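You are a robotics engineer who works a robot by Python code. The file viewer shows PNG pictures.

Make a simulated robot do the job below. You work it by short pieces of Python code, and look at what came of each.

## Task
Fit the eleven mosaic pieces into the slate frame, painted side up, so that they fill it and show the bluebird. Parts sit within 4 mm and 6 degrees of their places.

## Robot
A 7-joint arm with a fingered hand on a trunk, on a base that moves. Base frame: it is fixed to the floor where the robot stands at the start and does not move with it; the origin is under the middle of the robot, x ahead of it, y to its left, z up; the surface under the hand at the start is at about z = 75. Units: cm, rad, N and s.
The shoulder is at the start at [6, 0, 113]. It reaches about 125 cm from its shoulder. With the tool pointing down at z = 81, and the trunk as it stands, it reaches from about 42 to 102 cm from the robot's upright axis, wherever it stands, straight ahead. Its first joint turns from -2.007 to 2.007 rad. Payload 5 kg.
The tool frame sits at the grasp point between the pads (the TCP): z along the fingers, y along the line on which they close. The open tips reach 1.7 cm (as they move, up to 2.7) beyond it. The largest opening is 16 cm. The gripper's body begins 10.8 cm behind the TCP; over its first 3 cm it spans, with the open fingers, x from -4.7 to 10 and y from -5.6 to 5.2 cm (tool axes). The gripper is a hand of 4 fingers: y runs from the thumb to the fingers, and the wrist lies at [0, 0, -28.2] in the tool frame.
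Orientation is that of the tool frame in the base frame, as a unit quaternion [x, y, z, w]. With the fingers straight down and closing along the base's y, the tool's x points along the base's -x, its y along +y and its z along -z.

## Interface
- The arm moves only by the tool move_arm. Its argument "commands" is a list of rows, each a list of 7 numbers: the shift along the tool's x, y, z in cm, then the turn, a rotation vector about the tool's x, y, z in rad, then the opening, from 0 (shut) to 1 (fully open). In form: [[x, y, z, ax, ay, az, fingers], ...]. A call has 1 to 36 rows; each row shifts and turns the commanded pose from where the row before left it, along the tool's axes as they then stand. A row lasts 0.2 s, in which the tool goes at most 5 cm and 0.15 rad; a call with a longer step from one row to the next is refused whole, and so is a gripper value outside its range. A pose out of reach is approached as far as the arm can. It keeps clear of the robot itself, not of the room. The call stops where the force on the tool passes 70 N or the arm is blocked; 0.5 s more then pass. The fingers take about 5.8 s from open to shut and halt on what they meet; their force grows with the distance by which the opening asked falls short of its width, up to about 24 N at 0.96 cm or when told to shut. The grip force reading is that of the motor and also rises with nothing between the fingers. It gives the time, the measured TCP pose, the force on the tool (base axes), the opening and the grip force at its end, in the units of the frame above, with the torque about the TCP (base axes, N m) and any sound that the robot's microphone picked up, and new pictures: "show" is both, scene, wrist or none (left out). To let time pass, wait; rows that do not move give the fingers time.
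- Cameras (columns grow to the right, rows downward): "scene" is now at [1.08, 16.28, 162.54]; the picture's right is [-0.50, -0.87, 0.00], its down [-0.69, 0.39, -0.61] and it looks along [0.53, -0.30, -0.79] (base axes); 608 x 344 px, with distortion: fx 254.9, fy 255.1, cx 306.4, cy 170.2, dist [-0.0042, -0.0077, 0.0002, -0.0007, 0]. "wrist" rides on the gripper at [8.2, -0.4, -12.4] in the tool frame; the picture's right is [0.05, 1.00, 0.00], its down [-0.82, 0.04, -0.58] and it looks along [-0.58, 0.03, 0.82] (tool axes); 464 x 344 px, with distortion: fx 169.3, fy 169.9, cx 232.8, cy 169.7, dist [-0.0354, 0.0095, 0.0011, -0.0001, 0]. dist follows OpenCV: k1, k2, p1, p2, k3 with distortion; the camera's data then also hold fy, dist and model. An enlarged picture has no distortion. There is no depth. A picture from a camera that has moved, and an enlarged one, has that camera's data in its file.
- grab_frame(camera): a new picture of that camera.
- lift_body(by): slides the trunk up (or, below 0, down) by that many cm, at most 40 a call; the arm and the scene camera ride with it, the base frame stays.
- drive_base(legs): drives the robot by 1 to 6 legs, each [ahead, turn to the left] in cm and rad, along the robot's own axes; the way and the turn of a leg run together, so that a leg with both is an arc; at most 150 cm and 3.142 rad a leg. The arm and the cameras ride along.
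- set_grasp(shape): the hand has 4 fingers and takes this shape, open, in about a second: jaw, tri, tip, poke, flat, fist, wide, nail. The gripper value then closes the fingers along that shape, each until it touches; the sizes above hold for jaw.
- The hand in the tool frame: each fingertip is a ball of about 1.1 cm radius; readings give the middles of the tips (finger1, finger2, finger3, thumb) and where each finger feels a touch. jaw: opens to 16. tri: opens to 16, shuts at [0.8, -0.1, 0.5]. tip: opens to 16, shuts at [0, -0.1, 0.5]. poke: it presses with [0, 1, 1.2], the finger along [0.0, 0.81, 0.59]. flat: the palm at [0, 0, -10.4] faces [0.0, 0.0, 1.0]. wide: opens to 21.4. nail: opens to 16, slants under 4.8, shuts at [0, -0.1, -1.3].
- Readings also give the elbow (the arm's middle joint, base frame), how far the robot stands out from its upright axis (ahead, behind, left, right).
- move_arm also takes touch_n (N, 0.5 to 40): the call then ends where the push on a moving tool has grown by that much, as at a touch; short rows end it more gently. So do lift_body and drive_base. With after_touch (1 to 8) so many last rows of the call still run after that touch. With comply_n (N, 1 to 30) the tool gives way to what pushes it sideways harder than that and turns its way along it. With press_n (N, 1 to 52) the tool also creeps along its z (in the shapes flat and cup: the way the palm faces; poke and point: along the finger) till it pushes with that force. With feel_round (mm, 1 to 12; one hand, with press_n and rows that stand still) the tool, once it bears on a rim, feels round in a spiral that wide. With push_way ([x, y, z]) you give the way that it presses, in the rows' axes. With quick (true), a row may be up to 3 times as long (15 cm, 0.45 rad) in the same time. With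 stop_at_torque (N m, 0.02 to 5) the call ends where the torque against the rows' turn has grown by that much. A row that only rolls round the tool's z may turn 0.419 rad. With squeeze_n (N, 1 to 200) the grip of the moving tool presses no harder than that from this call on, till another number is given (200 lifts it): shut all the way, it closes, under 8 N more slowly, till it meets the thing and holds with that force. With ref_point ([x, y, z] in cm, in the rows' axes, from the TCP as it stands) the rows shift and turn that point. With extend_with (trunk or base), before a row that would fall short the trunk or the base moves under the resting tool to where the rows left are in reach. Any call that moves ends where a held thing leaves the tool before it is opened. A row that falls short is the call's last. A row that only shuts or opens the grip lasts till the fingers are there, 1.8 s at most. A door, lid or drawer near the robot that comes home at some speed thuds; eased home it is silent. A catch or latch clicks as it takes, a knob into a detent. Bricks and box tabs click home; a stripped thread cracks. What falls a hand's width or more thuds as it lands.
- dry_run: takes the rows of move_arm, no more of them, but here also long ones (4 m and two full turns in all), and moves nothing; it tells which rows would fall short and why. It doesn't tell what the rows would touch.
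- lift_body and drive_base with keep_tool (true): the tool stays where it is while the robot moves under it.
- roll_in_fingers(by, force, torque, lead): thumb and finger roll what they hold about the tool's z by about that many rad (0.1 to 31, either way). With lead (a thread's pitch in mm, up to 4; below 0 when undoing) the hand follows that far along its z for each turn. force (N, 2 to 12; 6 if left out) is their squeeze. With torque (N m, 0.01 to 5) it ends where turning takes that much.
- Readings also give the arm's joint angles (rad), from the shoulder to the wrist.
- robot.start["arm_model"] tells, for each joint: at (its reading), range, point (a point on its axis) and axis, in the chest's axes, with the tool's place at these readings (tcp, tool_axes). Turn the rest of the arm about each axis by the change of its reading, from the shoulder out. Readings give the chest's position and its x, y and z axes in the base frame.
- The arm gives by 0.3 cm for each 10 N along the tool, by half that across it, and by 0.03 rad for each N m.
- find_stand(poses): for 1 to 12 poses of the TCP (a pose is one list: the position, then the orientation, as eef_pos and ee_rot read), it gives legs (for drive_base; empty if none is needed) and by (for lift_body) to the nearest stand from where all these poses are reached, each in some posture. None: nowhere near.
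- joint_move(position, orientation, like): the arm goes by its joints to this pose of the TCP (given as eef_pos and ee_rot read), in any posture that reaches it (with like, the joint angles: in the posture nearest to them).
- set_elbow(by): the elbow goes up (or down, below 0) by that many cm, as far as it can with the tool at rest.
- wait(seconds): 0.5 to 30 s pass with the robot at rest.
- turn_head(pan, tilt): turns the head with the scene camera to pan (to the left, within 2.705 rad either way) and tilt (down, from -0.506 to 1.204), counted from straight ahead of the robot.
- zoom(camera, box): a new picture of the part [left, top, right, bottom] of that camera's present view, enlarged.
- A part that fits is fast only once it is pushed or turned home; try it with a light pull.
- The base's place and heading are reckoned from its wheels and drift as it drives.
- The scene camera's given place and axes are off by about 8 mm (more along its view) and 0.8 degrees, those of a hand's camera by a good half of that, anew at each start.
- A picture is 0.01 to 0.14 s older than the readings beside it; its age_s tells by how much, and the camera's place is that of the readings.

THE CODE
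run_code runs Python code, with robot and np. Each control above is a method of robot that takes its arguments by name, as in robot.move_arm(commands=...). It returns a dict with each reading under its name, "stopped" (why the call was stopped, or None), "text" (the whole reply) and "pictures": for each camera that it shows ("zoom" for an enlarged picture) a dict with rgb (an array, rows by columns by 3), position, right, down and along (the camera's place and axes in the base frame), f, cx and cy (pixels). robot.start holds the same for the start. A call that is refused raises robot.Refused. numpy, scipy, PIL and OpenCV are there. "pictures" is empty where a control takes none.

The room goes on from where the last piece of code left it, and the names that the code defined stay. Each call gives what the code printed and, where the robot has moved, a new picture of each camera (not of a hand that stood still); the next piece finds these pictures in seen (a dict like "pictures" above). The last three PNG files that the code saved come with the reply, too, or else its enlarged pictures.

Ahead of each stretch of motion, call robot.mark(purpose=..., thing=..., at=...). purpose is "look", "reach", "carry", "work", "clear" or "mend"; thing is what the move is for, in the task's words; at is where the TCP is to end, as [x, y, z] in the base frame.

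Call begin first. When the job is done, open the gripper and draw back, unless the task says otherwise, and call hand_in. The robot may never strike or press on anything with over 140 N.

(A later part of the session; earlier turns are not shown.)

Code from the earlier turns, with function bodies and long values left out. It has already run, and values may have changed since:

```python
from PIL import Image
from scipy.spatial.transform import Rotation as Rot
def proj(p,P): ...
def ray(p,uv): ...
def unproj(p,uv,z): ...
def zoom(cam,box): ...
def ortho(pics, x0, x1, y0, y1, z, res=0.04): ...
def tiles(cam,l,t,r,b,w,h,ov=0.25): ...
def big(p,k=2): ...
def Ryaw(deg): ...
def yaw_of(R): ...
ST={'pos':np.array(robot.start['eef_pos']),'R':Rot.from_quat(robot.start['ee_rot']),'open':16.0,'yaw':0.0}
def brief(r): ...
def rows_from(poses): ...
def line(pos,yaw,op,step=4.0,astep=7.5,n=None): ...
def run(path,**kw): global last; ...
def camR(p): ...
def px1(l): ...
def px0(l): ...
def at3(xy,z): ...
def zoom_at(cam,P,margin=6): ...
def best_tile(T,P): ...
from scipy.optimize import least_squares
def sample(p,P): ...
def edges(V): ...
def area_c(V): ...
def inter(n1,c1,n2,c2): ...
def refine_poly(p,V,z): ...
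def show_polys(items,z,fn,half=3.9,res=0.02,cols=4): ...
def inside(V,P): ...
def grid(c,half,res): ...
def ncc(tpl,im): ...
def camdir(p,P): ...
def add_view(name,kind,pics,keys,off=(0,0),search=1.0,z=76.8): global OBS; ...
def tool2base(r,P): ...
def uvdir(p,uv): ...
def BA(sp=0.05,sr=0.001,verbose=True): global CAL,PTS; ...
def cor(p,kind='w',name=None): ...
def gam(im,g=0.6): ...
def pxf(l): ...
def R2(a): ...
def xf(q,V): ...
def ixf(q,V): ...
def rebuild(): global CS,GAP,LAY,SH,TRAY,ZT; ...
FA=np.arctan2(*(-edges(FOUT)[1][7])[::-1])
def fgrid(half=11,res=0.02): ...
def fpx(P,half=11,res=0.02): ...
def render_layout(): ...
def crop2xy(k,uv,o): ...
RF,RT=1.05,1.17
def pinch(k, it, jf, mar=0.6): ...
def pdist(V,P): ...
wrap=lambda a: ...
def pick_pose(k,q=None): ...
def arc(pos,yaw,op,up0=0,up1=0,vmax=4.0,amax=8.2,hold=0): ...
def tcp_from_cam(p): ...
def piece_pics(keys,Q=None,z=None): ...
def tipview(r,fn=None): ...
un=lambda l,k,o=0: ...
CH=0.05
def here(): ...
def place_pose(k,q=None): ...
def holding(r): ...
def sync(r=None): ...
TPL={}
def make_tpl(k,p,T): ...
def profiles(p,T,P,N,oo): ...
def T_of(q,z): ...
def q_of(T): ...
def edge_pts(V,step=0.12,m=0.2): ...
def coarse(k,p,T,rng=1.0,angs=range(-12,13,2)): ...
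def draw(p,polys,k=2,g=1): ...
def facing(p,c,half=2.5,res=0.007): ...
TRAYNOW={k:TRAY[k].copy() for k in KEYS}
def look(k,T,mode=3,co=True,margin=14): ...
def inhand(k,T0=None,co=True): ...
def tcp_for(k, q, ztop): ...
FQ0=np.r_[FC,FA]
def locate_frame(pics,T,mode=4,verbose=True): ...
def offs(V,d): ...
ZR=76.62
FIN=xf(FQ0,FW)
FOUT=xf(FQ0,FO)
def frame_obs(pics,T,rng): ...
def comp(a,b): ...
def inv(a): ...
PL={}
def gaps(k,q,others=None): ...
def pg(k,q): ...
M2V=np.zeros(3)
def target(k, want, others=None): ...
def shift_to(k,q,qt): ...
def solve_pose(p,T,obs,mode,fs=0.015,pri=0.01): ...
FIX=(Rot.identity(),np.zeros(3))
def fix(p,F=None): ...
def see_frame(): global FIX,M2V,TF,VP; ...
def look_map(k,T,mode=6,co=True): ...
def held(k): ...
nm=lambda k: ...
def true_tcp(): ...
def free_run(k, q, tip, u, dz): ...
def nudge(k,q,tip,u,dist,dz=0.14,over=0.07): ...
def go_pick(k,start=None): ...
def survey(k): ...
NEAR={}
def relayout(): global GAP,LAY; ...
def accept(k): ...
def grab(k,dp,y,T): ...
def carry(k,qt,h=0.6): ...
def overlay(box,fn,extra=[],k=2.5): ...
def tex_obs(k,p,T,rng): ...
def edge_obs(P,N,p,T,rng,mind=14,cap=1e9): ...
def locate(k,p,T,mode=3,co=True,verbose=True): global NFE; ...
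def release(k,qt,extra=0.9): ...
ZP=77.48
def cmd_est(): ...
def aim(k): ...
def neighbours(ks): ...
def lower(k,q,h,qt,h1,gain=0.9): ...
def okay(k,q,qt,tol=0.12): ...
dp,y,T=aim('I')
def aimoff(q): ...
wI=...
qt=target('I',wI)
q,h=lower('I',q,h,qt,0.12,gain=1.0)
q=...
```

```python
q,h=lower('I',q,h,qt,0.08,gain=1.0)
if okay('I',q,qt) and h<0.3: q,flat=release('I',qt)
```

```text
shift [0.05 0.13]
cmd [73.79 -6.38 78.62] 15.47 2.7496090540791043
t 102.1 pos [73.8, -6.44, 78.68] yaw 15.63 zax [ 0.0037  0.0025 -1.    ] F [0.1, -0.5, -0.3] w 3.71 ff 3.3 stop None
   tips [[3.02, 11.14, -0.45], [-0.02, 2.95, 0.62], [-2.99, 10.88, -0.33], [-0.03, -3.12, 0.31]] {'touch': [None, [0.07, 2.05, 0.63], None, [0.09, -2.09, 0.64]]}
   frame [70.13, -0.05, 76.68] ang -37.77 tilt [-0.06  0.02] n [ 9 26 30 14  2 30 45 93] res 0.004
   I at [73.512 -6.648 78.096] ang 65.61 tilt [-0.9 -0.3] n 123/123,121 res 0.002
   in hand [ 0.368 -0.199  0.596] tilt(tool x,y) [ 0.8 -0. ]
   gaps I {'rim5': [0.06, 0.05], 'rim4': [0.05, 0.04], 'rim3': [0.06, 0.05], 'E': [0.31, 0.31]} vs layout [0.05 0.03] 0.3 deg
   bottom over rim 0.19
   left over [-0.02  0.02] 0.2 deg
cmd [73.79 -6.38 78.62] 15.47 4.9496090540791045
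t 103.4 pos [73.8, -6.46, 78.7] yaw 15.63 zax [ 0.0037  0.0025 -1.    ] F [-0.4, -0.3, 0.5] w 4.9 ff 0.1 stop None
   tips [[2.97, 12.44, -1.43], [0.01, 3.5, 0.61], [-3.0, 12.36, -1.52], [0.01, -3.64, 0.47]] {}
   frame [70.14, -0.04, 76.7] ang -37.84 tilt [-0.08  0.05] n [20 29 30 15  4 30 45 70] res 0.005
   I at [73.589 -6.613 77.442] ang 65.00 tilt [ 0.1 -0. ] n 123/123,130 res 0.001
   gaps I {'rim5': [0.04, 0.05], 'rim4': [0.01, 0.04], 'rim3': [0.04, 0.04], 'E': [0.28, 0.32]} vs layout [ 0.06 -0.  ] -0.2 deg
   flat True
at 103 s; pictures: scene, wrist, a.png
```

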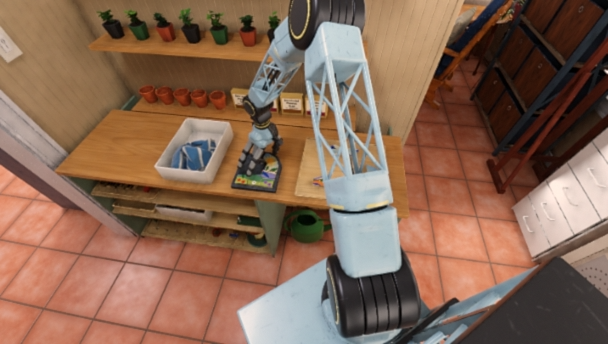

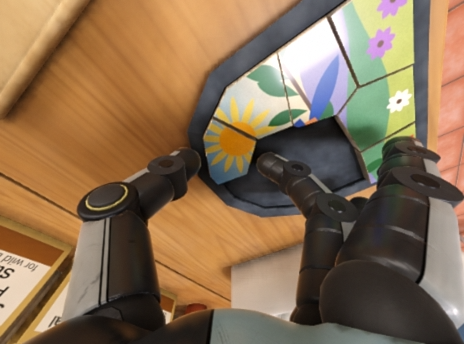

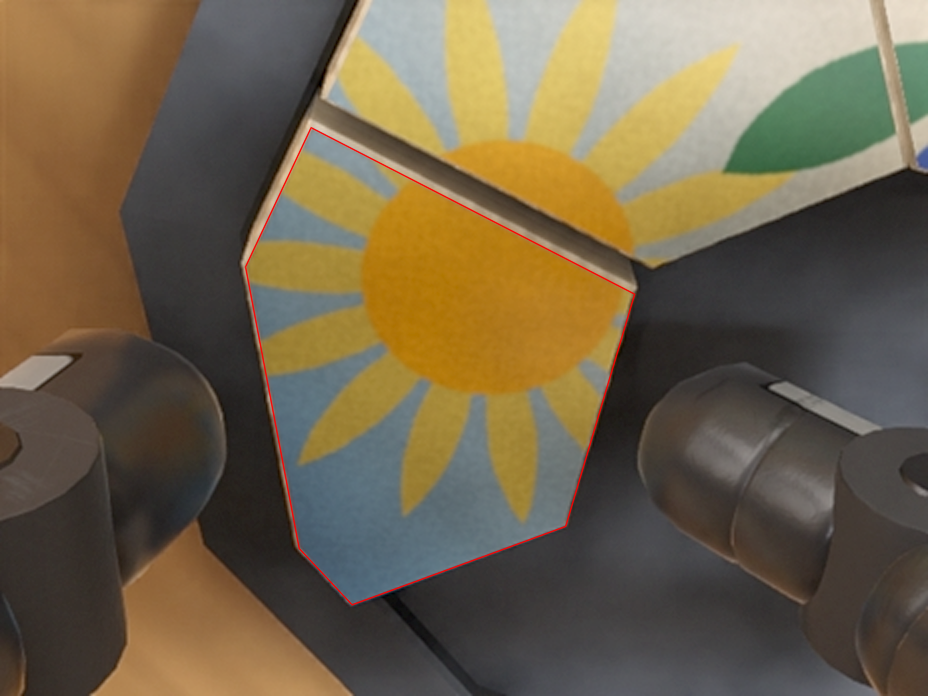

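```python
go_pick('J');dp,y,T=survey('J')
```

```text
cmd [ 45.7 -41.8  79.7] -143.09 5.087171596910676
t 108.6 pos [45.9, -42.01, 79.69] yaw -142.91 zax [-0.0013  0.0038 -1.    ] F [-0.5, -0.1, 0.7] w 5.08 ff 0.0 stop None
   tips [[2.98, 12.45, -1.5], [-0.01, 3.61, 0.58], [-2.99, 12.39, -1.37], [-0.08, -3.79, 0.42]] {}
   joints [0.656, 0.71, -0.19, 2.028, 0.305, 0.435, -0.155]
   J at [ 45.821 -41.856  76.855] ang -0.07 tilt [ 0. -0.] n 0/0,136 res 0.004
   outline change [[0.02, 0.02], [0.01, 0.0], [-0.01, 0.02], [-0.0, 0.02], [-0.01, 0.01]]
   cam-tcp [ 45.925 -41.941  79.674] err [ 0.229 -0.139 -0.026] yaw err 0.21 zax [0.0001 0.003 ]
   to go [-0.15  0.11] -2.27 -0.29
   spare [3, 11, 0] 5.8 C;   spare [-3, 11, 0] 9.4 J;   spare [3, 12.2, 0] 6.3 C;   spare [-3, 12.2, 0] 10.6 J;
at 109 s; pictures: scene, wrist, a.png
```

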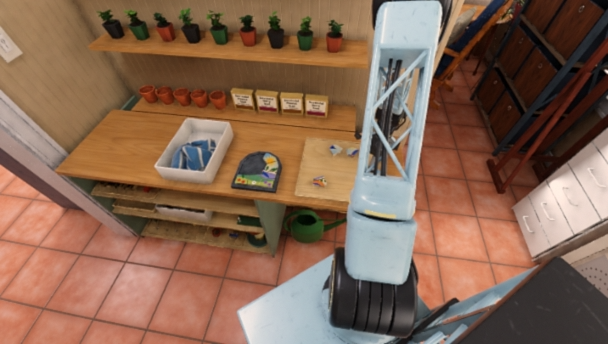

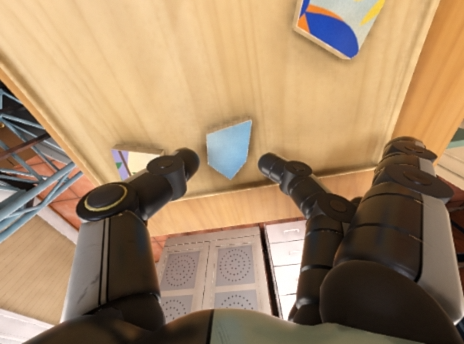

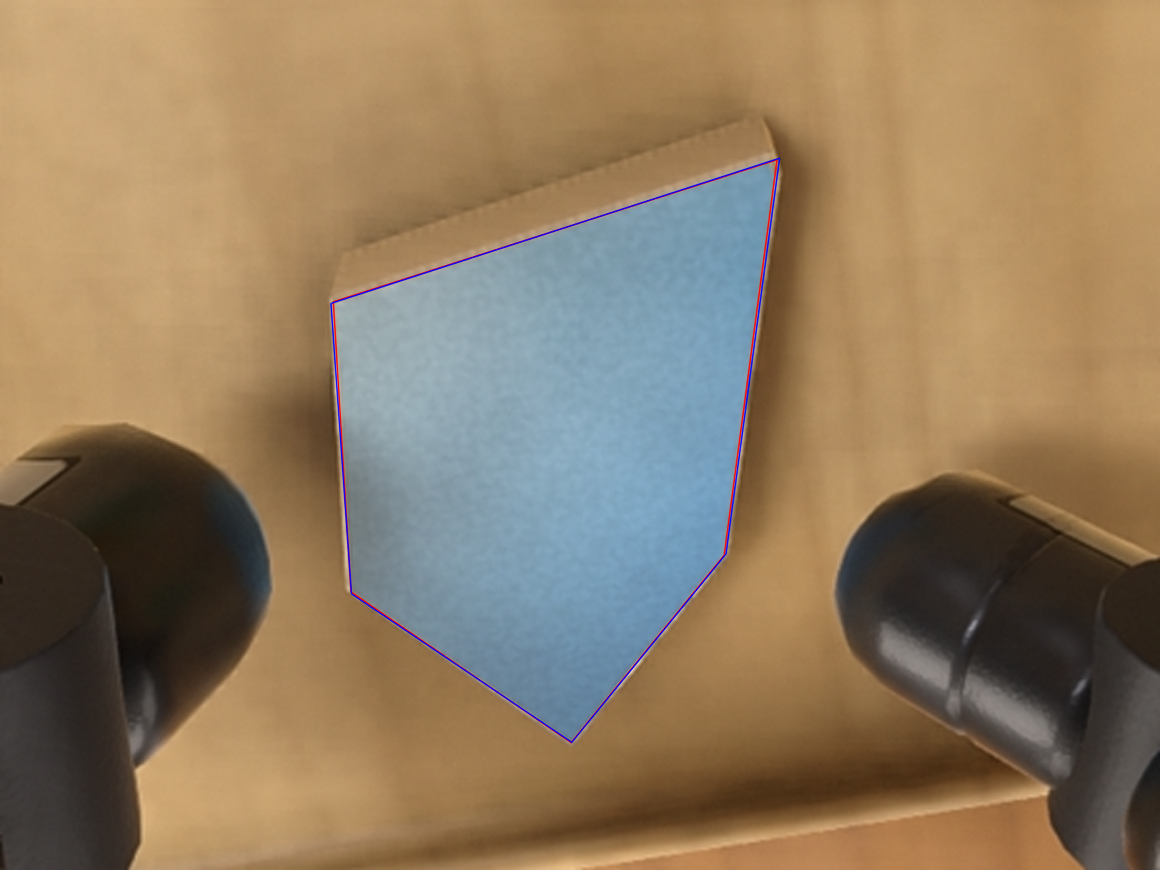

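```python
Tc,_=look('C',T_of(TRAYNOW['C'],ZT),4)
p,TJ,Vl=NEAR['J'];zc=0.5*(Tc[1][2]+TJ[1][2]+0.06);print(zc)
TJ=locate('J',p,T_of(q_of(TJ),zc),3,co=False);qJ=q_of(TJ);Vl=ixf(qJ,refine_poly(p,xf(qJ,SH['J']),zc));NEAR['J']=(p,TJ,Vl);accept('J');TPL['J']['prof']=None
JB=np.mean(edge_obs(*edge_pts(SH['J'])[:2],p,TJ,0.06,cap=40)[2]);print('bias',JB)
def locate(k,p,T,mode=3,co=True,verbose=True):
    global NFE
    if co:T=coarse(k,p,T)
    for rng in (0.3,0.15,0.08,0.06):
        a=tex_obs(k,p,T,rng);b=edge_obs(*edge_pts(SH[k])[:2],p,T,min(rng,0.2),cap=40)[:3];b=(b[0],b[1],b[2]-JB)
        T,e=solve_pose(p,T,[(*a,np.ones(len(a[0]))),(*b,np.full(len(b[0]),0.4 if k=='J' or rng>0.2 else 0.08))],mode if rng<0.2 else min(mode,4))
    q=q_of(T);zx=T[0].as_matrix()[:,2];NFE=len(a[0])
    if verbose:print('  ',k,'at',T[1].round(3),'ang %.2f'%np.degrees(q[2]),'tilt',np.degrees(zx[:2]).round(1),'n %d/%d,%d'%(len(a[0]),len(TPL[k]['P']),len(b[0])),'res %.3f'%e)
    return T
dp,y,T=aim('J')
def aimoff(q): return q+[-0.15,-0.02,0]
if grab('J',dp-[0,0,0.08],y,T):
    wJ={'rim2':(0.02,1),'rim3':(0.03,1),'I':(0.15,.1)};qt=target('J',wJ);pg('J',qt)
    if carry('J',aimoff(qt),h=1.4): q,h=held('J');neighbours('I');pg('J',q)
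Image.fromarray(big(zoom('wrist',[110,60,350,238]),2)).save('a.png')
```

```text
C at [ 58.904 -40.866  76.91 ] ang 0.06 tilt [0. 0.] n 65/95,65 res 0.005
76.91208236887165
   J at [ 45.846 -41.838  76.912] ang -0.06 tilt [ 0. -0.] n 0/0,136 res 0.009
   layout gaps [0.217 0.13 ] rms 0.011
bias -0.00966911764705872
   J at [ 45.846 -41.828  76.92 ] ang 0.07 tilt [0. 0.] n 0/0,136 res 0.004
   cam-tcp [ 45.925 -41.941  79.674] err [ 0.229 -0.139 -0.026] yaw err 0.21 zax [0.0001 0.003 ]
   rel [-0.12  0.13 -2.2 ] abs [ 0.11 -0.01 -2.21]
cmd [ 45.71 -41.76  77.35] -143.07 5.087171596910676
t 109.8 pos [45.94, -41.89, 77.31] yaw -142.80 zax [-0.0006  0.0019 -1.    ] F [0.3, -1.1, 3.9] w 5.09 ff 0.0 stop None
   tips [[2.98, 12.45, -1.5], [-0.01, 3.61, 0.58], [-2.99, 12.39, -1.37], [-0.08, -3.79, 0.42]] {'touch': [None, [-0.09, 3.53, 1.72], None, [-0.25, -4.31, 1.97]]}
   J at [ 45.74  -41.866  76.966] ang -0.05 tilt [0.2 0.4] n 0/0,136 res 0.003
   in hand [ 0.023 -0.023  0.545] tilt(tool x,y) [ 0.5 -0.3]
cmd [ 45.71 -41.76  77.35] -143.07 2.7034014623759974
t 111.3 pos [45.93, -41.85, 77.3] yaw -142.80 zax [-0.0032  0.0032 -1.    ] F [-0.4, 0.9, 3.4] w 3.83 ff 3.8 stop None
   tips [[3.03, 11.23, -0.47], [0.0, 2.74, 0.53], [-3.03, 11.03, -0.39], [-0.02, -3.2, 0.36]] {'touch': [None, [-0.08, 2.2, 0.91], None, [-0.1, -2.97, 1.27]]}
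[-0.53, 0.7, 4.09]
   J at [ 45.714 -41.914  76.946] ang 0.00 tilt [0.2 0.3] n 0/0,129 res 0.003
   in hand [ 0.004 -0.003  0.55 ] tilt(tool x,y) [ 0.5 -0.4]
   gaps J {'rim3': [0.03, 0.03], 'rim2': [0.02, 0.02], 'I': [0.16, 0.08]} vs layout [0.05 0.01] 0.1 deg
cmd [77.14 -2.83 79.79] -97.01 2.7034014623759974
t 116.2 pos [77.35, -2.96, 79.93] yaw -97.13 zax [ 0.0053 -0.006  -1.    ] F [-0.7, 0.1, -0.2] w 3.74 ff 4.1 stop None
   tips [[2.96, 11.18, -0.42], [-0.01, 2.89, 0.65], [-3.02, 10.47, -0.05], [0.02, -3.06, 0.4]] {'touch': [None, [-0.01, 1.98, 0.64], None, [-0.04, -2.15, 0.71]]}
   joints [-0.014, 0.852, -0.077, 1.656, 0.091, 0.632, 0.016]
   frame [70.02, -0.06, 76.65] ang -37.90 tilt [ 0.08 -0.08] n [35 31  7 24 29  2  4 88] res 0.011
   J at [77.339 -2.971 79.305] ang 45.59 tilt [0.4 1. ] n 0/0,129 res 0.004
   in hand [-0.012  0.056  0.584] tilt(tool x,y) [0.8 0.6]
   gaps J {'rim3': [-0.22, -0.23], 'rim2': [-0.24, -0.23], 'I': [0.25, 0.18]} vs layout [0.31 0.06] 0.1 deg
   bottom over rim 1.45
   I at [73.587 -6.59  77.48 ] ang 64.92 tilt [0. 0.] n 64/123,50 res 0.002
     moved [-0.003  0.023 -0.001]
   gaps J {'rim3': [-0.22, -0.23], 'rim2': [-0.24, -0.23], 'I': [0.24, 0.16]} vs layout [0.31 0.06] 0.1 deg
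at 116 s; pictures: scene, wrist, a.png
```

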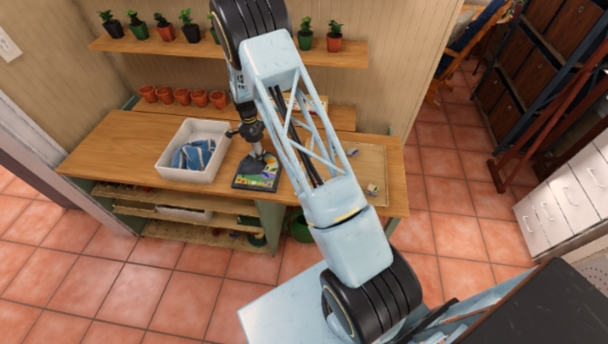

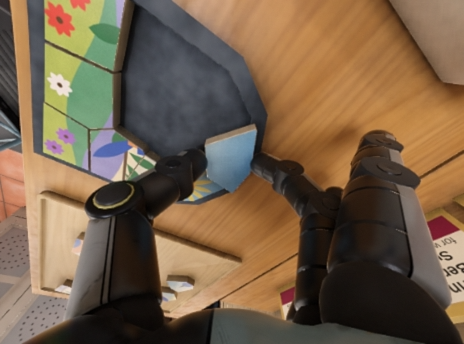

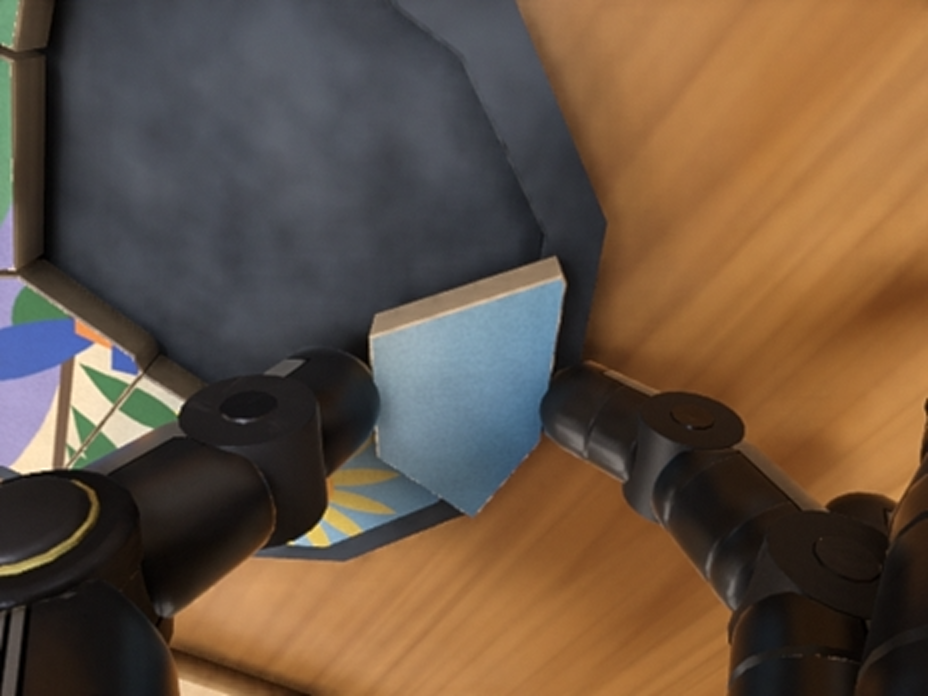

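```python
def lower(k,q,h,qt,h1,gain=1.0):
    d,y=shift_to(k,q,qt);d=d*gain;p0=ST['pos'].copy();op=ST['open'];D=h-h1
    if D>0.3:d=d+[0.07,0.03]
    print('   shift',d.round(2))
    zs=[0.1,0.22,0.22+(D-0.22)*0.4,0.22+(D-0.22)*0.8,D] if D>0.6 else [D*0.5,D]
    r=run([(p0+[*d,-z],y,op) for z in zs]);q,h=held(k);print('   left over',ixf(np.r_[qt[:2],FA],q[:2]).round(2),'%.1f deg'%np.degrees(q[2]-qt[2]));return q,h
wJ={'rim2':(0.02,1),'rim3':(0.04,1),'I':(0.15,.3)};qt=target('J',wJ)
q,h=lower('J',q,h,qt,0.17)
if okay('J',q,qt) and h<0.3: q,flat=release('J',qt)
```

```text
shift [-0.16  0.17]
cmd [76.98 -2.66 78.51] -96.92 2.7034014623759974
t 117.6 pos [77.18, -2.86, 78.52] yaw -96.89 zax [-0.0015 -0.0013 -1.    ] F [-0.5, -0.7, -0.5] w 3.74 ff 3.9 stop None
   tips [[2.96, 11.18, -0.42], [-0.01, 2.89, 0.65], [-3.02, 10.47, -0.05], [0.02, -3.06, 0.4]] {'touch': [None, [-0.05, 2.02, 0.6], None, [-0.02, -2.12, 0.58]]}
   frame [70.06, -0.16, 76.46] ang -38.31 tilt [-0.09  0.03] n [36 31 18 22  5  0 15  0] res 0.012
   J at [77.086 -2.742 78.123] ang 46.33 tilt [-0.6  0.3] n 0/0,128 res 0.005
   in hand [0.026 0.048 0.513] tilt(tool x,y) [ 0.  -0.4]
   gaps J {'rim3': [0.22, 0.16], 'rim2': [0.14, 0.07], 'I': [0.37, 0.23]} vs layout [-0.13  0.21] 1.2 deg
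   bottom over rim 0.43
   left over [-0.17  0.18] 1.1 deg
at 118 s; pictures: scene, wrist, 687_zoom.png, 688_zoom.png, 691_zoom.png
```

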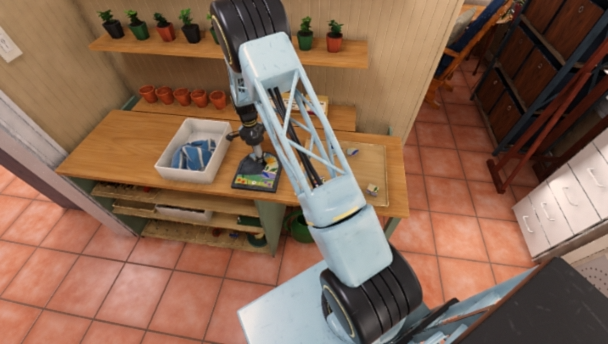

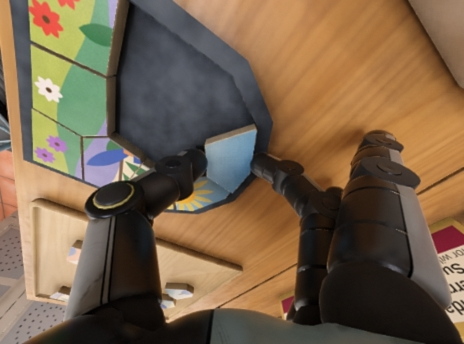

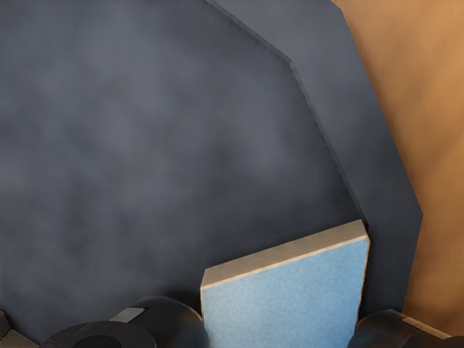

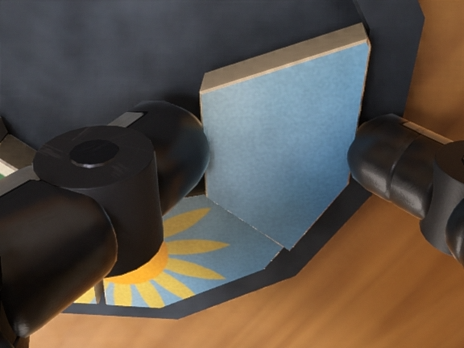

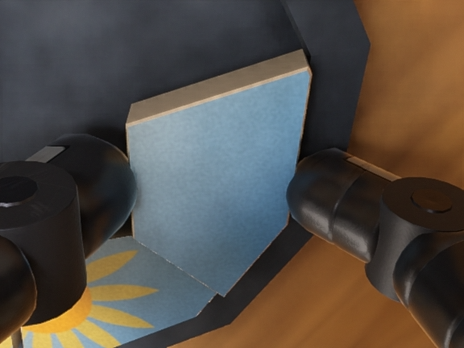

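```python
def see_frame(use=None):
    global FIX,VP,M2V,TF,PP
    full=cor(robot.grab_frame(camera='wrist')['pictures']['wrist'])
    uv,d=proj(full,at3(edge_pts(FOUT,0.5,0)[0],ZR));s=(d>3)&(uv[:,0]>0)&(uv[:,0]<464)&(uv[:,1]>0)&(uv[:,1]<300);lo=np.clip(uv[s].min(0)-10,0,None);hi=np.minimum(uv[s].max(0)+10,[464,344])
    VP=[cor(p) for p in tiles('wrist',lo[0],lo[1],int(hi[0]),int(hi[1]),140,104,0.15)];T=T_of(FQ0+[-0.11,-0.07,0],ZR+0.04);PP={}
    for o in (PL if use is None else use):
        if o=='J':continue
        uv,d=proj(full,at3(xf(PL[o],TPL[o]['P']),ZP));s=(uv[:,0]>0)&(uv[:,0]<464)&(uv[:,1]>0)&(uv[:,1]<300)
        if s.sum()>25: PP[o]=cor(zoom_at('wrist',at3(xf(PL[o],TPL[o]['P'][s]),ZP),margin=12))
    c0=full['position']
    for rng in (0.35,0.2,0.12,0.08):
        P,N,off,I=frame_obs(VP,T,rng);ob=[(P,N,off,np.zeros(len(P)),np.ones(len(P)),I)];cnt=np.bincount(I-8,minlength=8)
        for o,p in PP.items():
            ql=comp(inv(FQ0),PL[o]);To=(T[0]*Rot.from_euler('z',ql[2]),T[1]+T[0].apply([*ql[:2],ZP-ZR]));a=tex_obs(o,p,To,rng)
            n=len(a[0])
            if n>20: ob.append((xf(ql,a[0]),a[1]@R2(ql[2]).T,a[2],np.full(n,ZP-ZR),np.full(n,0.6),np.full(n,ord(o))))
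        P,N,off,Z,W,I=[np.concatenate(a) for a in zip(*ob)];R,t=T;rays=R.apply(np.c_[P+N*off[:,None],Z])+t-c0
        mk=lambda x:(Rot.from_rotvec(x[3:])*R,t+x[:3])
        def res(x):
            R_,t_=mk(x);o=R_.inv().apply(c0-t_);d=R_.inv().apply(rays);X=o[:2]-d[:,:2]*((o[2]-Z)/d[:,2])[:,None];return ((X-P)*N).sum(1)
        x=np.zeros(6)
        for sc in (0.2,0.06,0.04):
            w=W/np.sqrt(1+(res(x)/sc)**2);x=least_squares(lambda x:np.r_[w*res(x),np.tile(mk(x)[0].as_matrix()[:2,2],25)*8],x,loss='soft_l1',f_scale=sc).x
        T=mk(x);e=res(x)
    print('   frame',T[1].round(2).tolist(),'ang %.2f'%np.degrees(q_of(T)[2]),'tilt',np.degrees(T[0].as_matrix()[:2,2]).round(2),'n',cnt,'res',{(chr(i) if i>60 else int(i)-8):round(float(np.median(np.abs(e[I==i]))),2) for i in np.unique(I) if (I==i).sum()>8})
    T0=T_of(FQ0,ZR);R=T0[0]*T[0].inv();FIX=(R,T0[1]-R.apply(T[1]));M2V=comp(q_of(T),inv(FQ0));TF=T
    VP=[fix(p) for p in VP]
ZP=77.47
q,h=held('J');neighbours('I');pg('J',q)
T,p=inhand('J',co=False);Image.fromarray(draw(p,[(SH['J'],T,(255,0,0))],2.8)).save('a.png')
overlay([0,0,340,252],'b.png')
```

```text
frame [69.97, -0.07, 76.76] ang -38.03 tilt [ 0.05 -0.04] n [34 31 17 24 30  2  4 87] res {0: 0.01, 1: 0.02, 2: 0.01, 3: 0.01, 4: 0.0, 7: 0.01, 'A': 0.02, 'D': 0.01, 'F': 0.01, 'G': 0.02, 'I': 0.01}
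   J at [77.085 -2.752 78.106] ang 46.30 tilt [-0.4  0.4] n 0/0,128 res 0.005
   in hand [0.016 0.048 0.53 ] tilt(tool x,y) [ 0.1 -0.3]
   gaps J {'rim3': [0.08, 0.03], 'rim2': [0.03, -0.02], 'I': [0.32, 0.2]} vs layout [0.01 0.15] 0.9 deg
   bottom over rim 0.13
   I at [73.596 -6.6   77.47 ] ang 65.10 tilt [0. 0.] n 103/123,95 res 0.001
     moved [ 0.009 -0.01   0.003]
   gaps J {'rim3': [0.08, 0.03], 'rim2': [0.03, -0.02], 'I': [0.31, 0.2]} vs layout [0.01 0.15] 0.9 deg
   J at [77.086 -2.747 78.117] ang 46.31 tilt [-0.4  0.4] n 0/0,128 res 0.005
   in hand [0.021 0.048 0.519] tilt(tool x,y) [ 0.1 -0.3]
at 118 s; pictures: a.png, b.png
```

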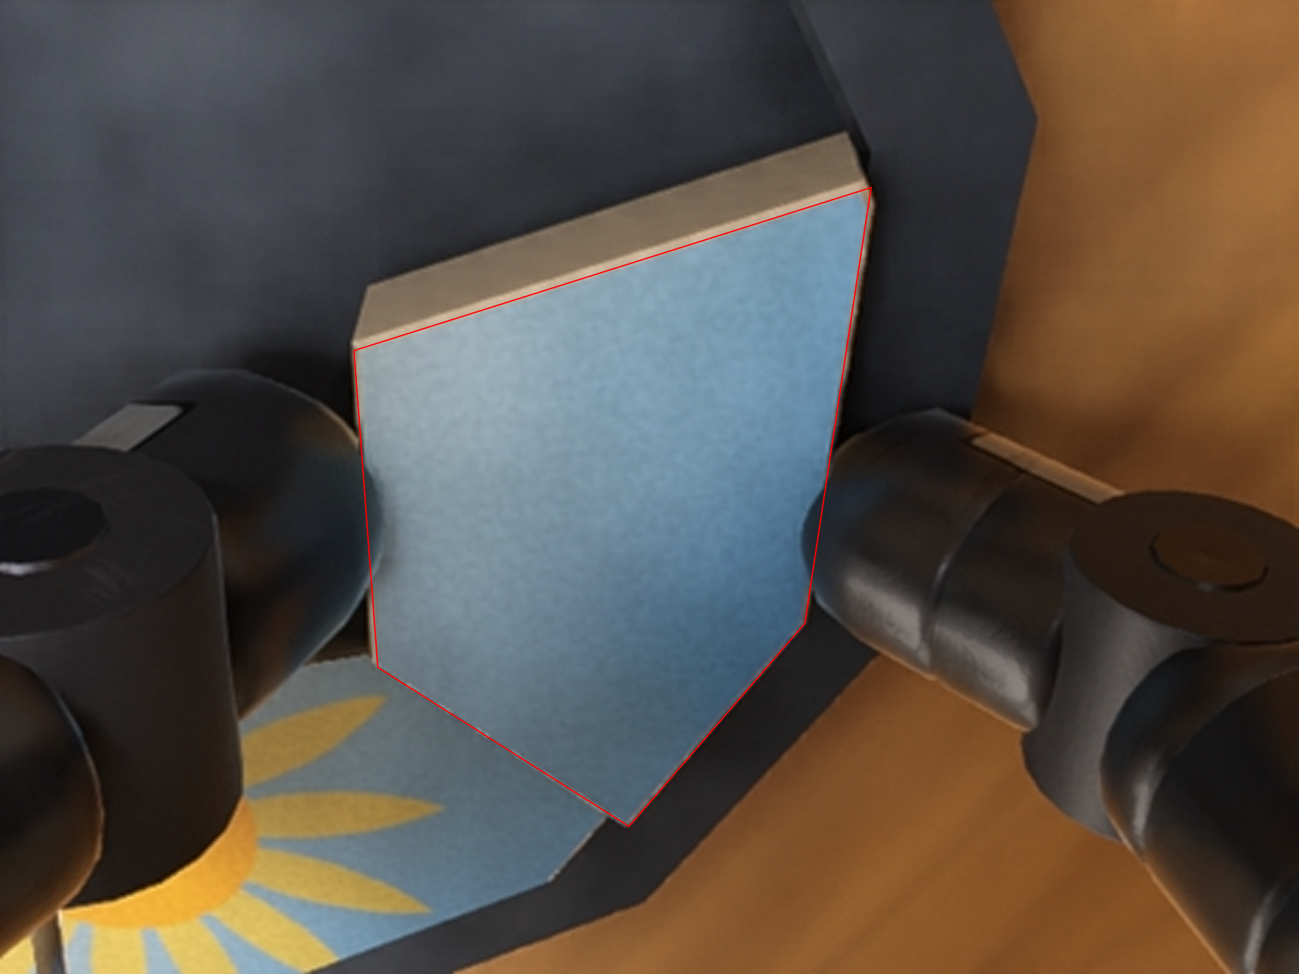

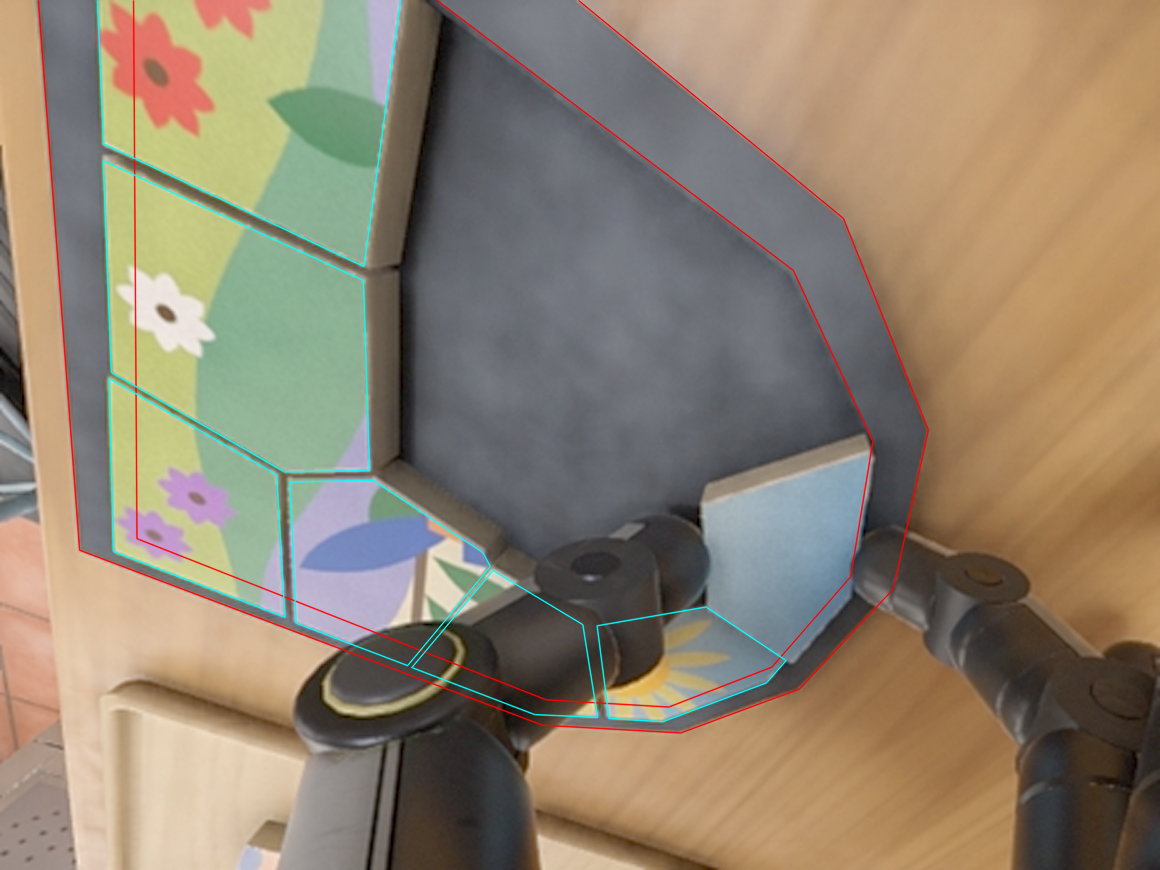

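```python
wJ={'rim2':(0.03,1),'rim3':(0.04,1),'I':(0.16,.3)};qt=target('J',wJ)
q,h=lower('J',q,h,qt,0.13,gain=0.9)
if okay('J',q,qt) and h<0.3: q,flat=release('J',qt)
```

```text
shift [-0.05 -0.1 ]
cmd [76.93 -2.76 78.51] -97.6 2.7034014623759974
t 118.0 pos [76.79, -2.87, 78.69] yaw -97.38 zax [ 0.0026 -0.003  -1.    ] F [0.0, -0.4, -0.1] w 3.74 ff 4.4 stop None
   tips [[2.96, 11.18, -0.42], [-0.01, 2.89, 0.65], [-3.02, 10.47, -0.05], [0.02, -3.06, 0.4]] {'touch': [None, [-0.05, 1.92, 0.59], None, [-0.05, -2.15, 0.54]]}
   frame [70.13, -0.04, 76.7] ang -38.05 tilt [ 0.05 -0.02] n [34 31 19 21 30  3  4 87] res {0: 0.01, 1: 0.02, 2: 0.01, 3: 0.01, 4: 0.0, 7: 0.01, 'A': 0.02, 'D': 0.01, 'F': 0.01, 'G': 0.02, 'I': 0.0}
   J at [77.119 -2.791 78.13 ] ang 45.62 tilt [-0.1  0.8] n 0/0,126 res 0.005
   in hand [-0.     0.056  0.559] tilt(tool x,y) [0.6 0. ]
   gaps J {'rim3': [0.13, 0.12], 'rim2': [0.1, 0.1], 'I': [0.14, 0.06]} vs layout [-0.04  0.01] 0.3 deg
   bottom over rim 0.21
   left over [-0.08 -0.02] 0.0 deg
cmd [76.93 -2.76 78.51] -97.6 4.903401462375998
t 119.5 pos [76.81, -2.86, 78.65] yaw -97.38 zax [ 0.0026 -0.003  -1.    ] F [0.7, 0.0, -0.5] w 4.82 ff 0.1 stop None
   tips [[3.06, 12.18, -1.15], [0.01, 3.45, 0.58], [-2.96, 12.53, -1.51], [0.08, -3.68, 0.4]] {}
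   frame [70.14, -0.03, 76.7] ang -38.04 tilt [ 0.04 -0.02] n [34 31 21 30 30  3  3 87] res {0: 0.02, 1: 0.02, 2: 0.01, 3: 0.01, 4: 0.0, 7: 0.01, 'A': 0.02, 'D': 0.01, 'F': 0.01, 'G': 0.02, 'I': 0.0}
   J at [77.186 -2.692 77.505] ang 46.46 tilt [-1.3  0.6] n 0/0,136 res 0.005
   gaps J {'rim3': [0.18, 0.14], 'rim2': [0.18, 0.12], 'I': [0.19, 0.07]} vs layout [-0.1   0.04] 0.9 deg
   flat False
at 120 s; pictures: scene, wrist, a.png
```

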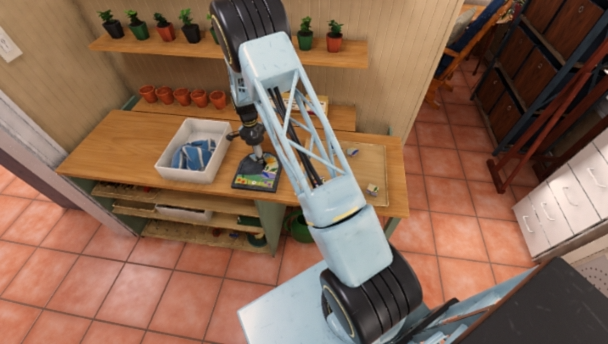

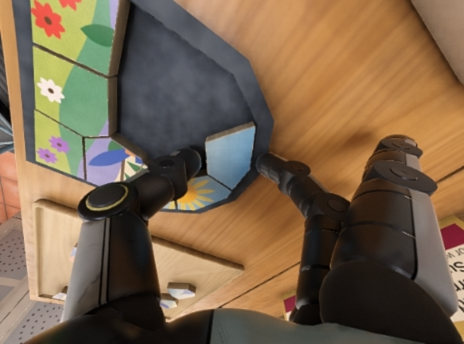

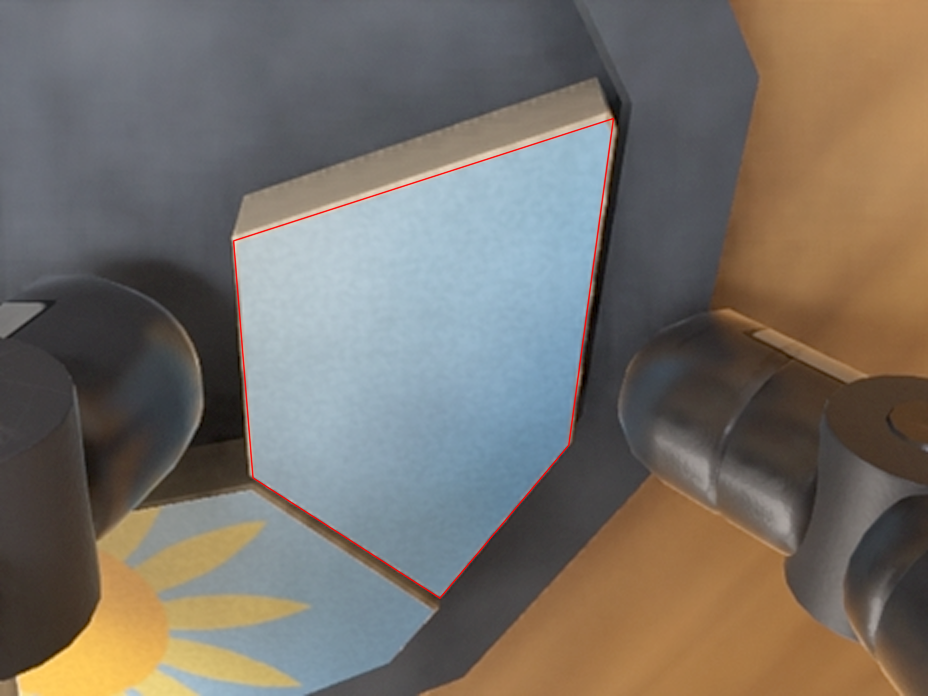

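```python
T,p=look_map('J',T_of(q,ZP),3,co=False);q=q_of(T);pg('J',q)
path,back=nudge('J',q,3,edges(FIN)[1][2],gaps('J',q)['rim2'].mean(),dz=0.0)
run(path);see_frame();T,p=look_map('J',T_of(qt,ZP),4,co=False);T,p=look_map('J',T_of(qt,ZP),3,co=False);q=q_of(T);pg('J',q);PL['J']=q
if gaps('J',q)['rim2'].max()<0.1:
    go_pick('B',back);dp,y,T=survey('B')
```

```text
J at [77.188 -2.708 77.47 ] ang 46.42 tilt [0. 0.] n 0/0,136 res 0.007
   gaps J {'rim3': [0.17, 0.13], 'rim2': [0.17, 0.12], 'I': [0.17, 0.06]} vs layout [-0.09  0.03] 0.9 deg
   nudge: free 0.60 + 0.14
cmd [77.73 -2.88 78.51] -97.6 4.903401462375998
t 120.4 pos [77.78, -2.88, 78.55] yaw -97.38 zax [ 0.0026 -0.003  -1.    ] F [0.0, 1.2, 0.1] w 4.86 ff 0.1 stop None
   tips [[3.06, 12.18, -1.15], [0.01, 3.45, 0.58], [-2.96, 12.53, -1.51], [-0.03, -3.78, 0.33]] {'touch': [None, None, None, [0.06, -2.72, 1.07]]}
   frame [70.1, -0.14, 76.75] ang -38.00 tilt [0.01 0.04] n [33 31 28 31 30  3  3 75] res {0: 0.0, 1: 0.01, 2: 0.01, 3: 0.01, 4: 0.0, 7: 0.01, 'A': 0.02, 'D': 0.01, 'F': 0.01, 'G': 0.02, 'I': 0.0}
   J at [77.325 -2.695 77.539] ang 46.18 tilt [0. 0.] n 0/0,132 res 0.006
   J at [77.321 -2.731 77.47 ] ang 46.17 tilt [0. 0.] n 0/0,132 res 0.007
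   gaps J {'rim3': [0.05, 0.02], 'rim2': [0.02, -0.01], 'I': [0.24, 0.14]} vs layout [0.03 0.09] 0.6 deg
cmd [ 63.9  -35.27  79.7 ] -57.52 6.305435536172306
t 124.3 pos [64.11, -35.34, 79.57] yaw -57.64 zax [ 0.  0. -1.] F [-0.5, 1.1, -0.3] w 6.19 ff 0.1 stop None
   tips [[3.06, 12.18, -1.15], [0.02, 4.14, 0.58], [-2.96, 12.53, -1.51], [0.02, -4.41, 0.45]] {}
   joints [0.621, 0.817, 0.101, 1.752, -0.138, 0.579, -1.002]
   B at [ 63.763 -35.213  76.934] ang 0.68 tilt [0. 0.] n 46/46,130 res 0.005
   outline change [[0.01, -0.0], [-0.02, -0.03], [-0.03, -0.03], [-0.01, -0.03], [-0.01, -0.01], [-0.0, -0.0]]
   cam-tcp [ 64.003 -35.415  79.621] err [ 0.1   -0.143 -0.079] yaw err -0.08 zax [-0.0015 -0.0013]
   to go [-0.11  0.13] -2.14 0.76
   spare [3, 11, 0] 8.7 B;   spare [-3, 11, 0] 8.8 B;   spare [3, 12.2, 0] 9.8 B;   spare [-3, 12.2, 0] 10.0 B;
at 124 s; pictures: scene, wrist, a.png
```

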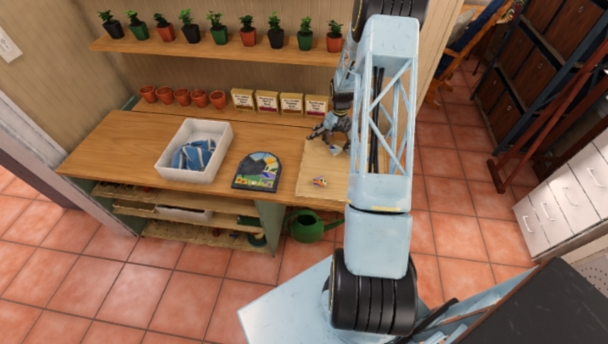

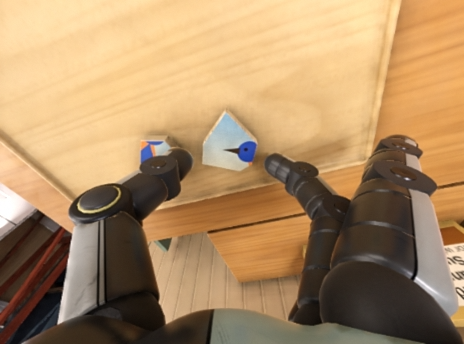

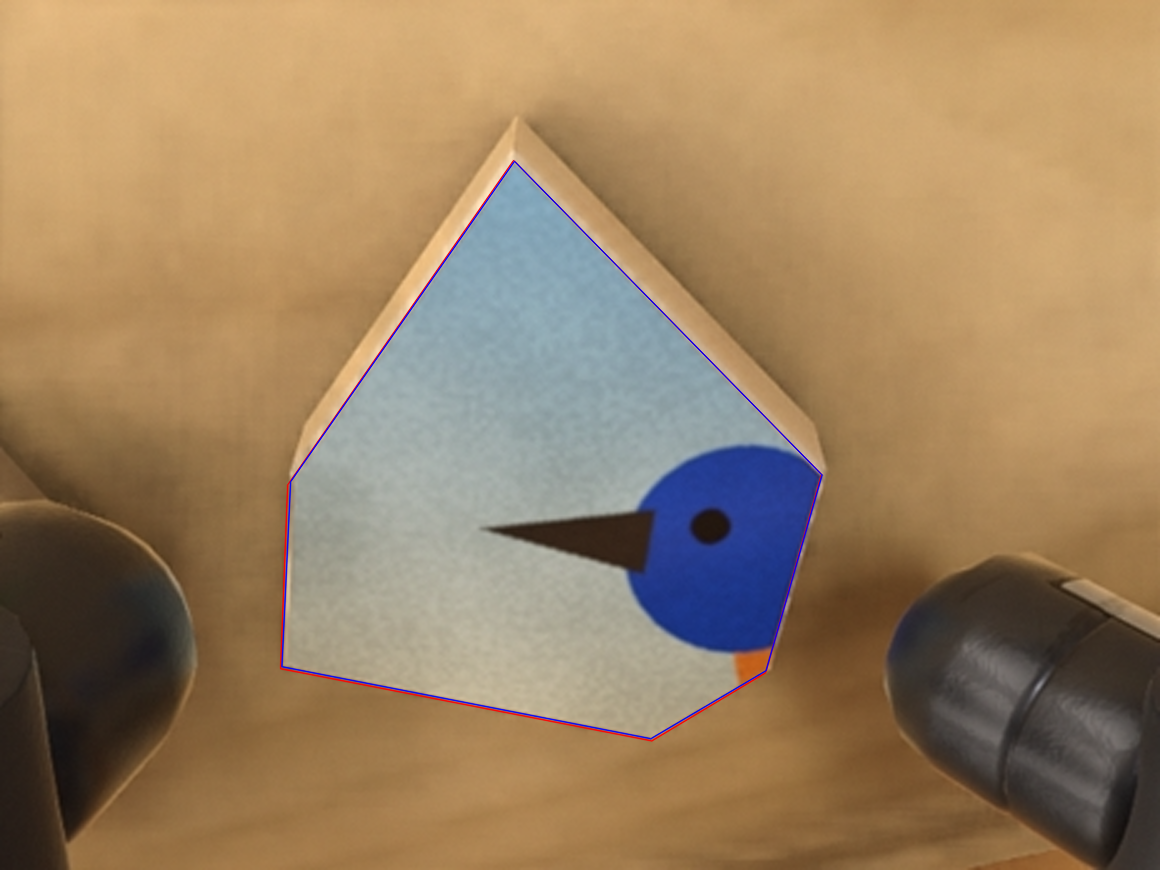

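```python
accept('B');TRAYNOW['B']=q_of(T)
PAR={'B':(0.48,0.17)}
def pinch(k,it,jf):
    mar,wc=PAR.get(k,(0.6,0.12))
    V=SH[k];t,n,L=edges(V)
    def pts(s): return V[it]+t[it]*s[0]+CH*n[it],V[jf]+t[jf]*s[1]+CH*n[jf]
    def info(s):
        a,b=pts(s);u=(b-a)/np.linalg.norm(b-a);cr=lambda p,q:p[0]*q[1]-p[1]*q[0]
        return np.degrees(np.arcsin(cr(u,-n[it]))),np.degrees(np.arcsin(cr(u,n[jf]))),cr(u,a-area_c(V)[1])
    f=least_squares(lambda s:np.array(info(s))/[8,8,wc],[L[it]/2,L[jf]/2],bounds=([mar,mar],[L[it]-mar,L[jf]-mar]))
    a,b=pts(f.x);A=a+RT*n[it];B=b+RF*n[jf];D=np.linalg.norm(B-A);u=(B-A)/D
    return dict(k=k,it=it,jf=jf,tcp=(A+B)/2+0.12*u,head=np.degrees(np.arctan2(u[1],u[0])),w=D-2.31,A=A,B=B,a=a,b=b,u=u,info=np.round(info(f.x),2),ends=np.round([min(f.x[0],L[it]-f.x[0]),min(f.x[1],L[jf]-f.x[1])],2))
xy,y,g=pick_pose('B',TRAYNOW['B']);print(g,y)
tl=lambda P:Ryaw(y).inv().apply(at3(P-xy,0))[...,:2].round(2)
print('C in tool',tl(xf(TRAYNOW['C'],offs(SH['C'],CH))).tolist());print('B in tool',tl(xf(TRAYNOW['B'],offs(SH['B'],CH))).tolist());print('thumb',tl(xf(TRAYNOW['B'],g['A'])))
xy2,y2,_=place_pose('B');tl2=lambda P:Ryaw(y2).inv().apply(at3(P-xy2,0))[...,:2].round(2)
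print(y2,'J at place',tl2(xf(PL['J'],offs(SH['J'],CH))).tolist(),'finger',tl2(xf(LAY['B'],g['B'])))
```

```text
layout gaps [0.208 0.144] rms 0.010
{'k': 'B', 'it': 3, 'jf': 0, 'tcp': array([ 0.14390226, -0.07033873]), 'head': np.float64(29.96777374960551), 'w': np.float64(5.152381582603194), 'A': array([-3.19240933, -1.99405791]), 'B': array([3.27230029, 1.73349737]), 'a': array([-2.14200944, -1.4787327 ]), 'b': array([2.31511722, 1.30187187]), 'u': array([0.86630649, 0.49951282]), 'info': array([-5.83, -7.69, -0.13]), 'ends': array([0.48, 0.76])} -59.34833357889576
C in tool [[-2.06, -4.31], [-4.8, -6.47], [-4.6, -9.39], [-4.26, -9.77], [0.45, -8.63], [0.6, -6.29]]
B in tool [[0.88, 2.64], [-1.48, 2.41], [-2.47, 1.25], [-1.83, -2.8], [0.41, -2.65], [3.74, -0.58]]
thumb [ 0.   -3.85]
-214.38231193834991 J at place [[3.94, -0.69], [5.84, 3.15], [5.69, 6.21], [2.57, 5.64], [0.98, 2.69]] finger [0.   3.61]
at 124 s; pictures: none, as the robot has not moved
```

```python
dp,y,T=aim('B');ST['open']=g['w']+0.7
if grab('B',dp-[0,0,0.06],y,T):
    wB={'rim0':(0.03,1),'rim1':(0.03,1),'J':(0.13,.3)};qt=target('B',wB);pg('B',qt)
    if carry('B',aimoff(qt),h=1.45): q,h=held('B');neighbours('J');pg('B',q)
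Image.fromarray(big(zoom('wrist',[110,60,350,238]),2)).save('a.png')
```

```text
B at [ 63.761 -35.21   76.941] ang 0.68 tilt [0. 0.] n 49/49,133 res 0.005
   cam-tcp [ 64.003 -35.415  79.621] err [ 0.1   -0.143 -0.079] yaw err -0.08 zax [-0.0015 -0.0013]
   rel [-0.1   0.14 -2.13] abs [ 0.   -0.01 -2.21]
cmd [ 63.87 -35.22  77.4 ] -59.35 5.852381582603194
t 125.8 pos [64.0, -35.26, 77.4] yaw -59.18 zax [-0.0017  0.001  -1.    ] F [-0.9, 0.1, 1.4] w 5.87 ff 0.1 stop None
   tips [[3.02, 12.44, -1.54], [-0.01, 3.92, 0.58], [-2.96, 12.41, -1.38], [0.02, -4.22, 0.45]] {'touch': [None, [0.02, 3.87, 1.8], None, None]}
   B at [ 63.837 -35.171  76.993] ang 0.81 tilt [-0.1  0.1] n 49/49,133 res 0.005
   in hand [ 0.204 -0.124  0.497] tilt(tool x,y) [ 0.2 -0. ]
cmd [ 63.87 -35.22  77.4 ] -59.35 3.8523815826031944
t 127.3 pos [64.05, -35.25, 77.43] yaw -59.18 zax [ 0.001   0.0017 -1.    ] F [0.9, 0.5, 2.7] w 4.87 ff 4.7 stop None
   tips [[2.97, 11.03, -0.27], [0.03, 3.66, 0.66], [-3.01, 10.96, -0.35], [0.03, -3.57, 0.41]] {'touch': [None, [0.06, 3.09, 1.31], None, [-0.03, -2.71, 0.64]]}
[0.72, 0.18, 2.82]
   B at [ 63.992 -35.062  76.998] ang 1.40 tilt [-0.   0.1] n 49/49,131 res 0.005
   in hand [0.241 0.013 0.518] tilt(tool x,y) [0.1 0.2]
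   gaps B {'rim1': [0.03, 0.03], 'rim0': [0.02, 0.04], 'J': [0.14, 0.14]} vs layout [-0.01  0.06] 0.2 deg
cmd [75.94  2.17 79.81] -214.59 3.8523815826031944
t 132.8 pos [76.03, 1.96, 79.67] yaw 145.81 zax [ 0.0046 -0.0056 -1.    ] F [0.2, -0.9, -0.7] w 4.83 ff 3.9 stop None
   tips [[2.97, 10.61, -0.06], [0.05, 3.53, 0.6], [-3.08, 10.48, -0.16], [0.03, -3.57, 0.41]] {'touch': [None, [0.08, 2.75, 0.65], None, [-0.15, -2.51, 0.6]]}
   joints [-0.424, 0.925, -0.56, 1.693, 0.684, 0.724, 1.684]
   frame [69.95, 0.08, 76.74] ang -37.94 tilt [0.01 0.04] n [59 12  0 12  3  6  9  8] res {0: 0.0, 1: 0.04, 3: 0.02, 6: 0.02, 'A': 0.03, 'D': 0.01, 'E': 0.01, 'F': 0.01, 'G': 0.01, 'I': 0.01}
   B at [76.188  1.95  79.316] ang -153.60 tilt [ 0.1 -0.2] n 49/49,129 res 0.005
   in hand [ 0.263 -0.011  0.499] tilt(tool x,y) [0.6 0.4]
   gaps B {'rim1': [-0.05, -0.1], 'rim0': [0.06, 0.05], 'J': [-0.03, -0.07]} vs layout [0.22 0.05] 0.8 deg
   bottom over rim 1.36
   J at [77.318 -2.723 77.47 ] ang 46.08 tilt [0. 0.] n 0/0,136 res 0.009
     moved [-0.003  0.008 -0.002]
   gaps B {'rim1': [-0.05, -0.1], 'rim0': [0.06, 0.05], 'J': [-0.03, -0.08]} vs layout [0.22 0.05] 0.8 deg
at 133 s; pictures: scene, wrist, a.png
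```

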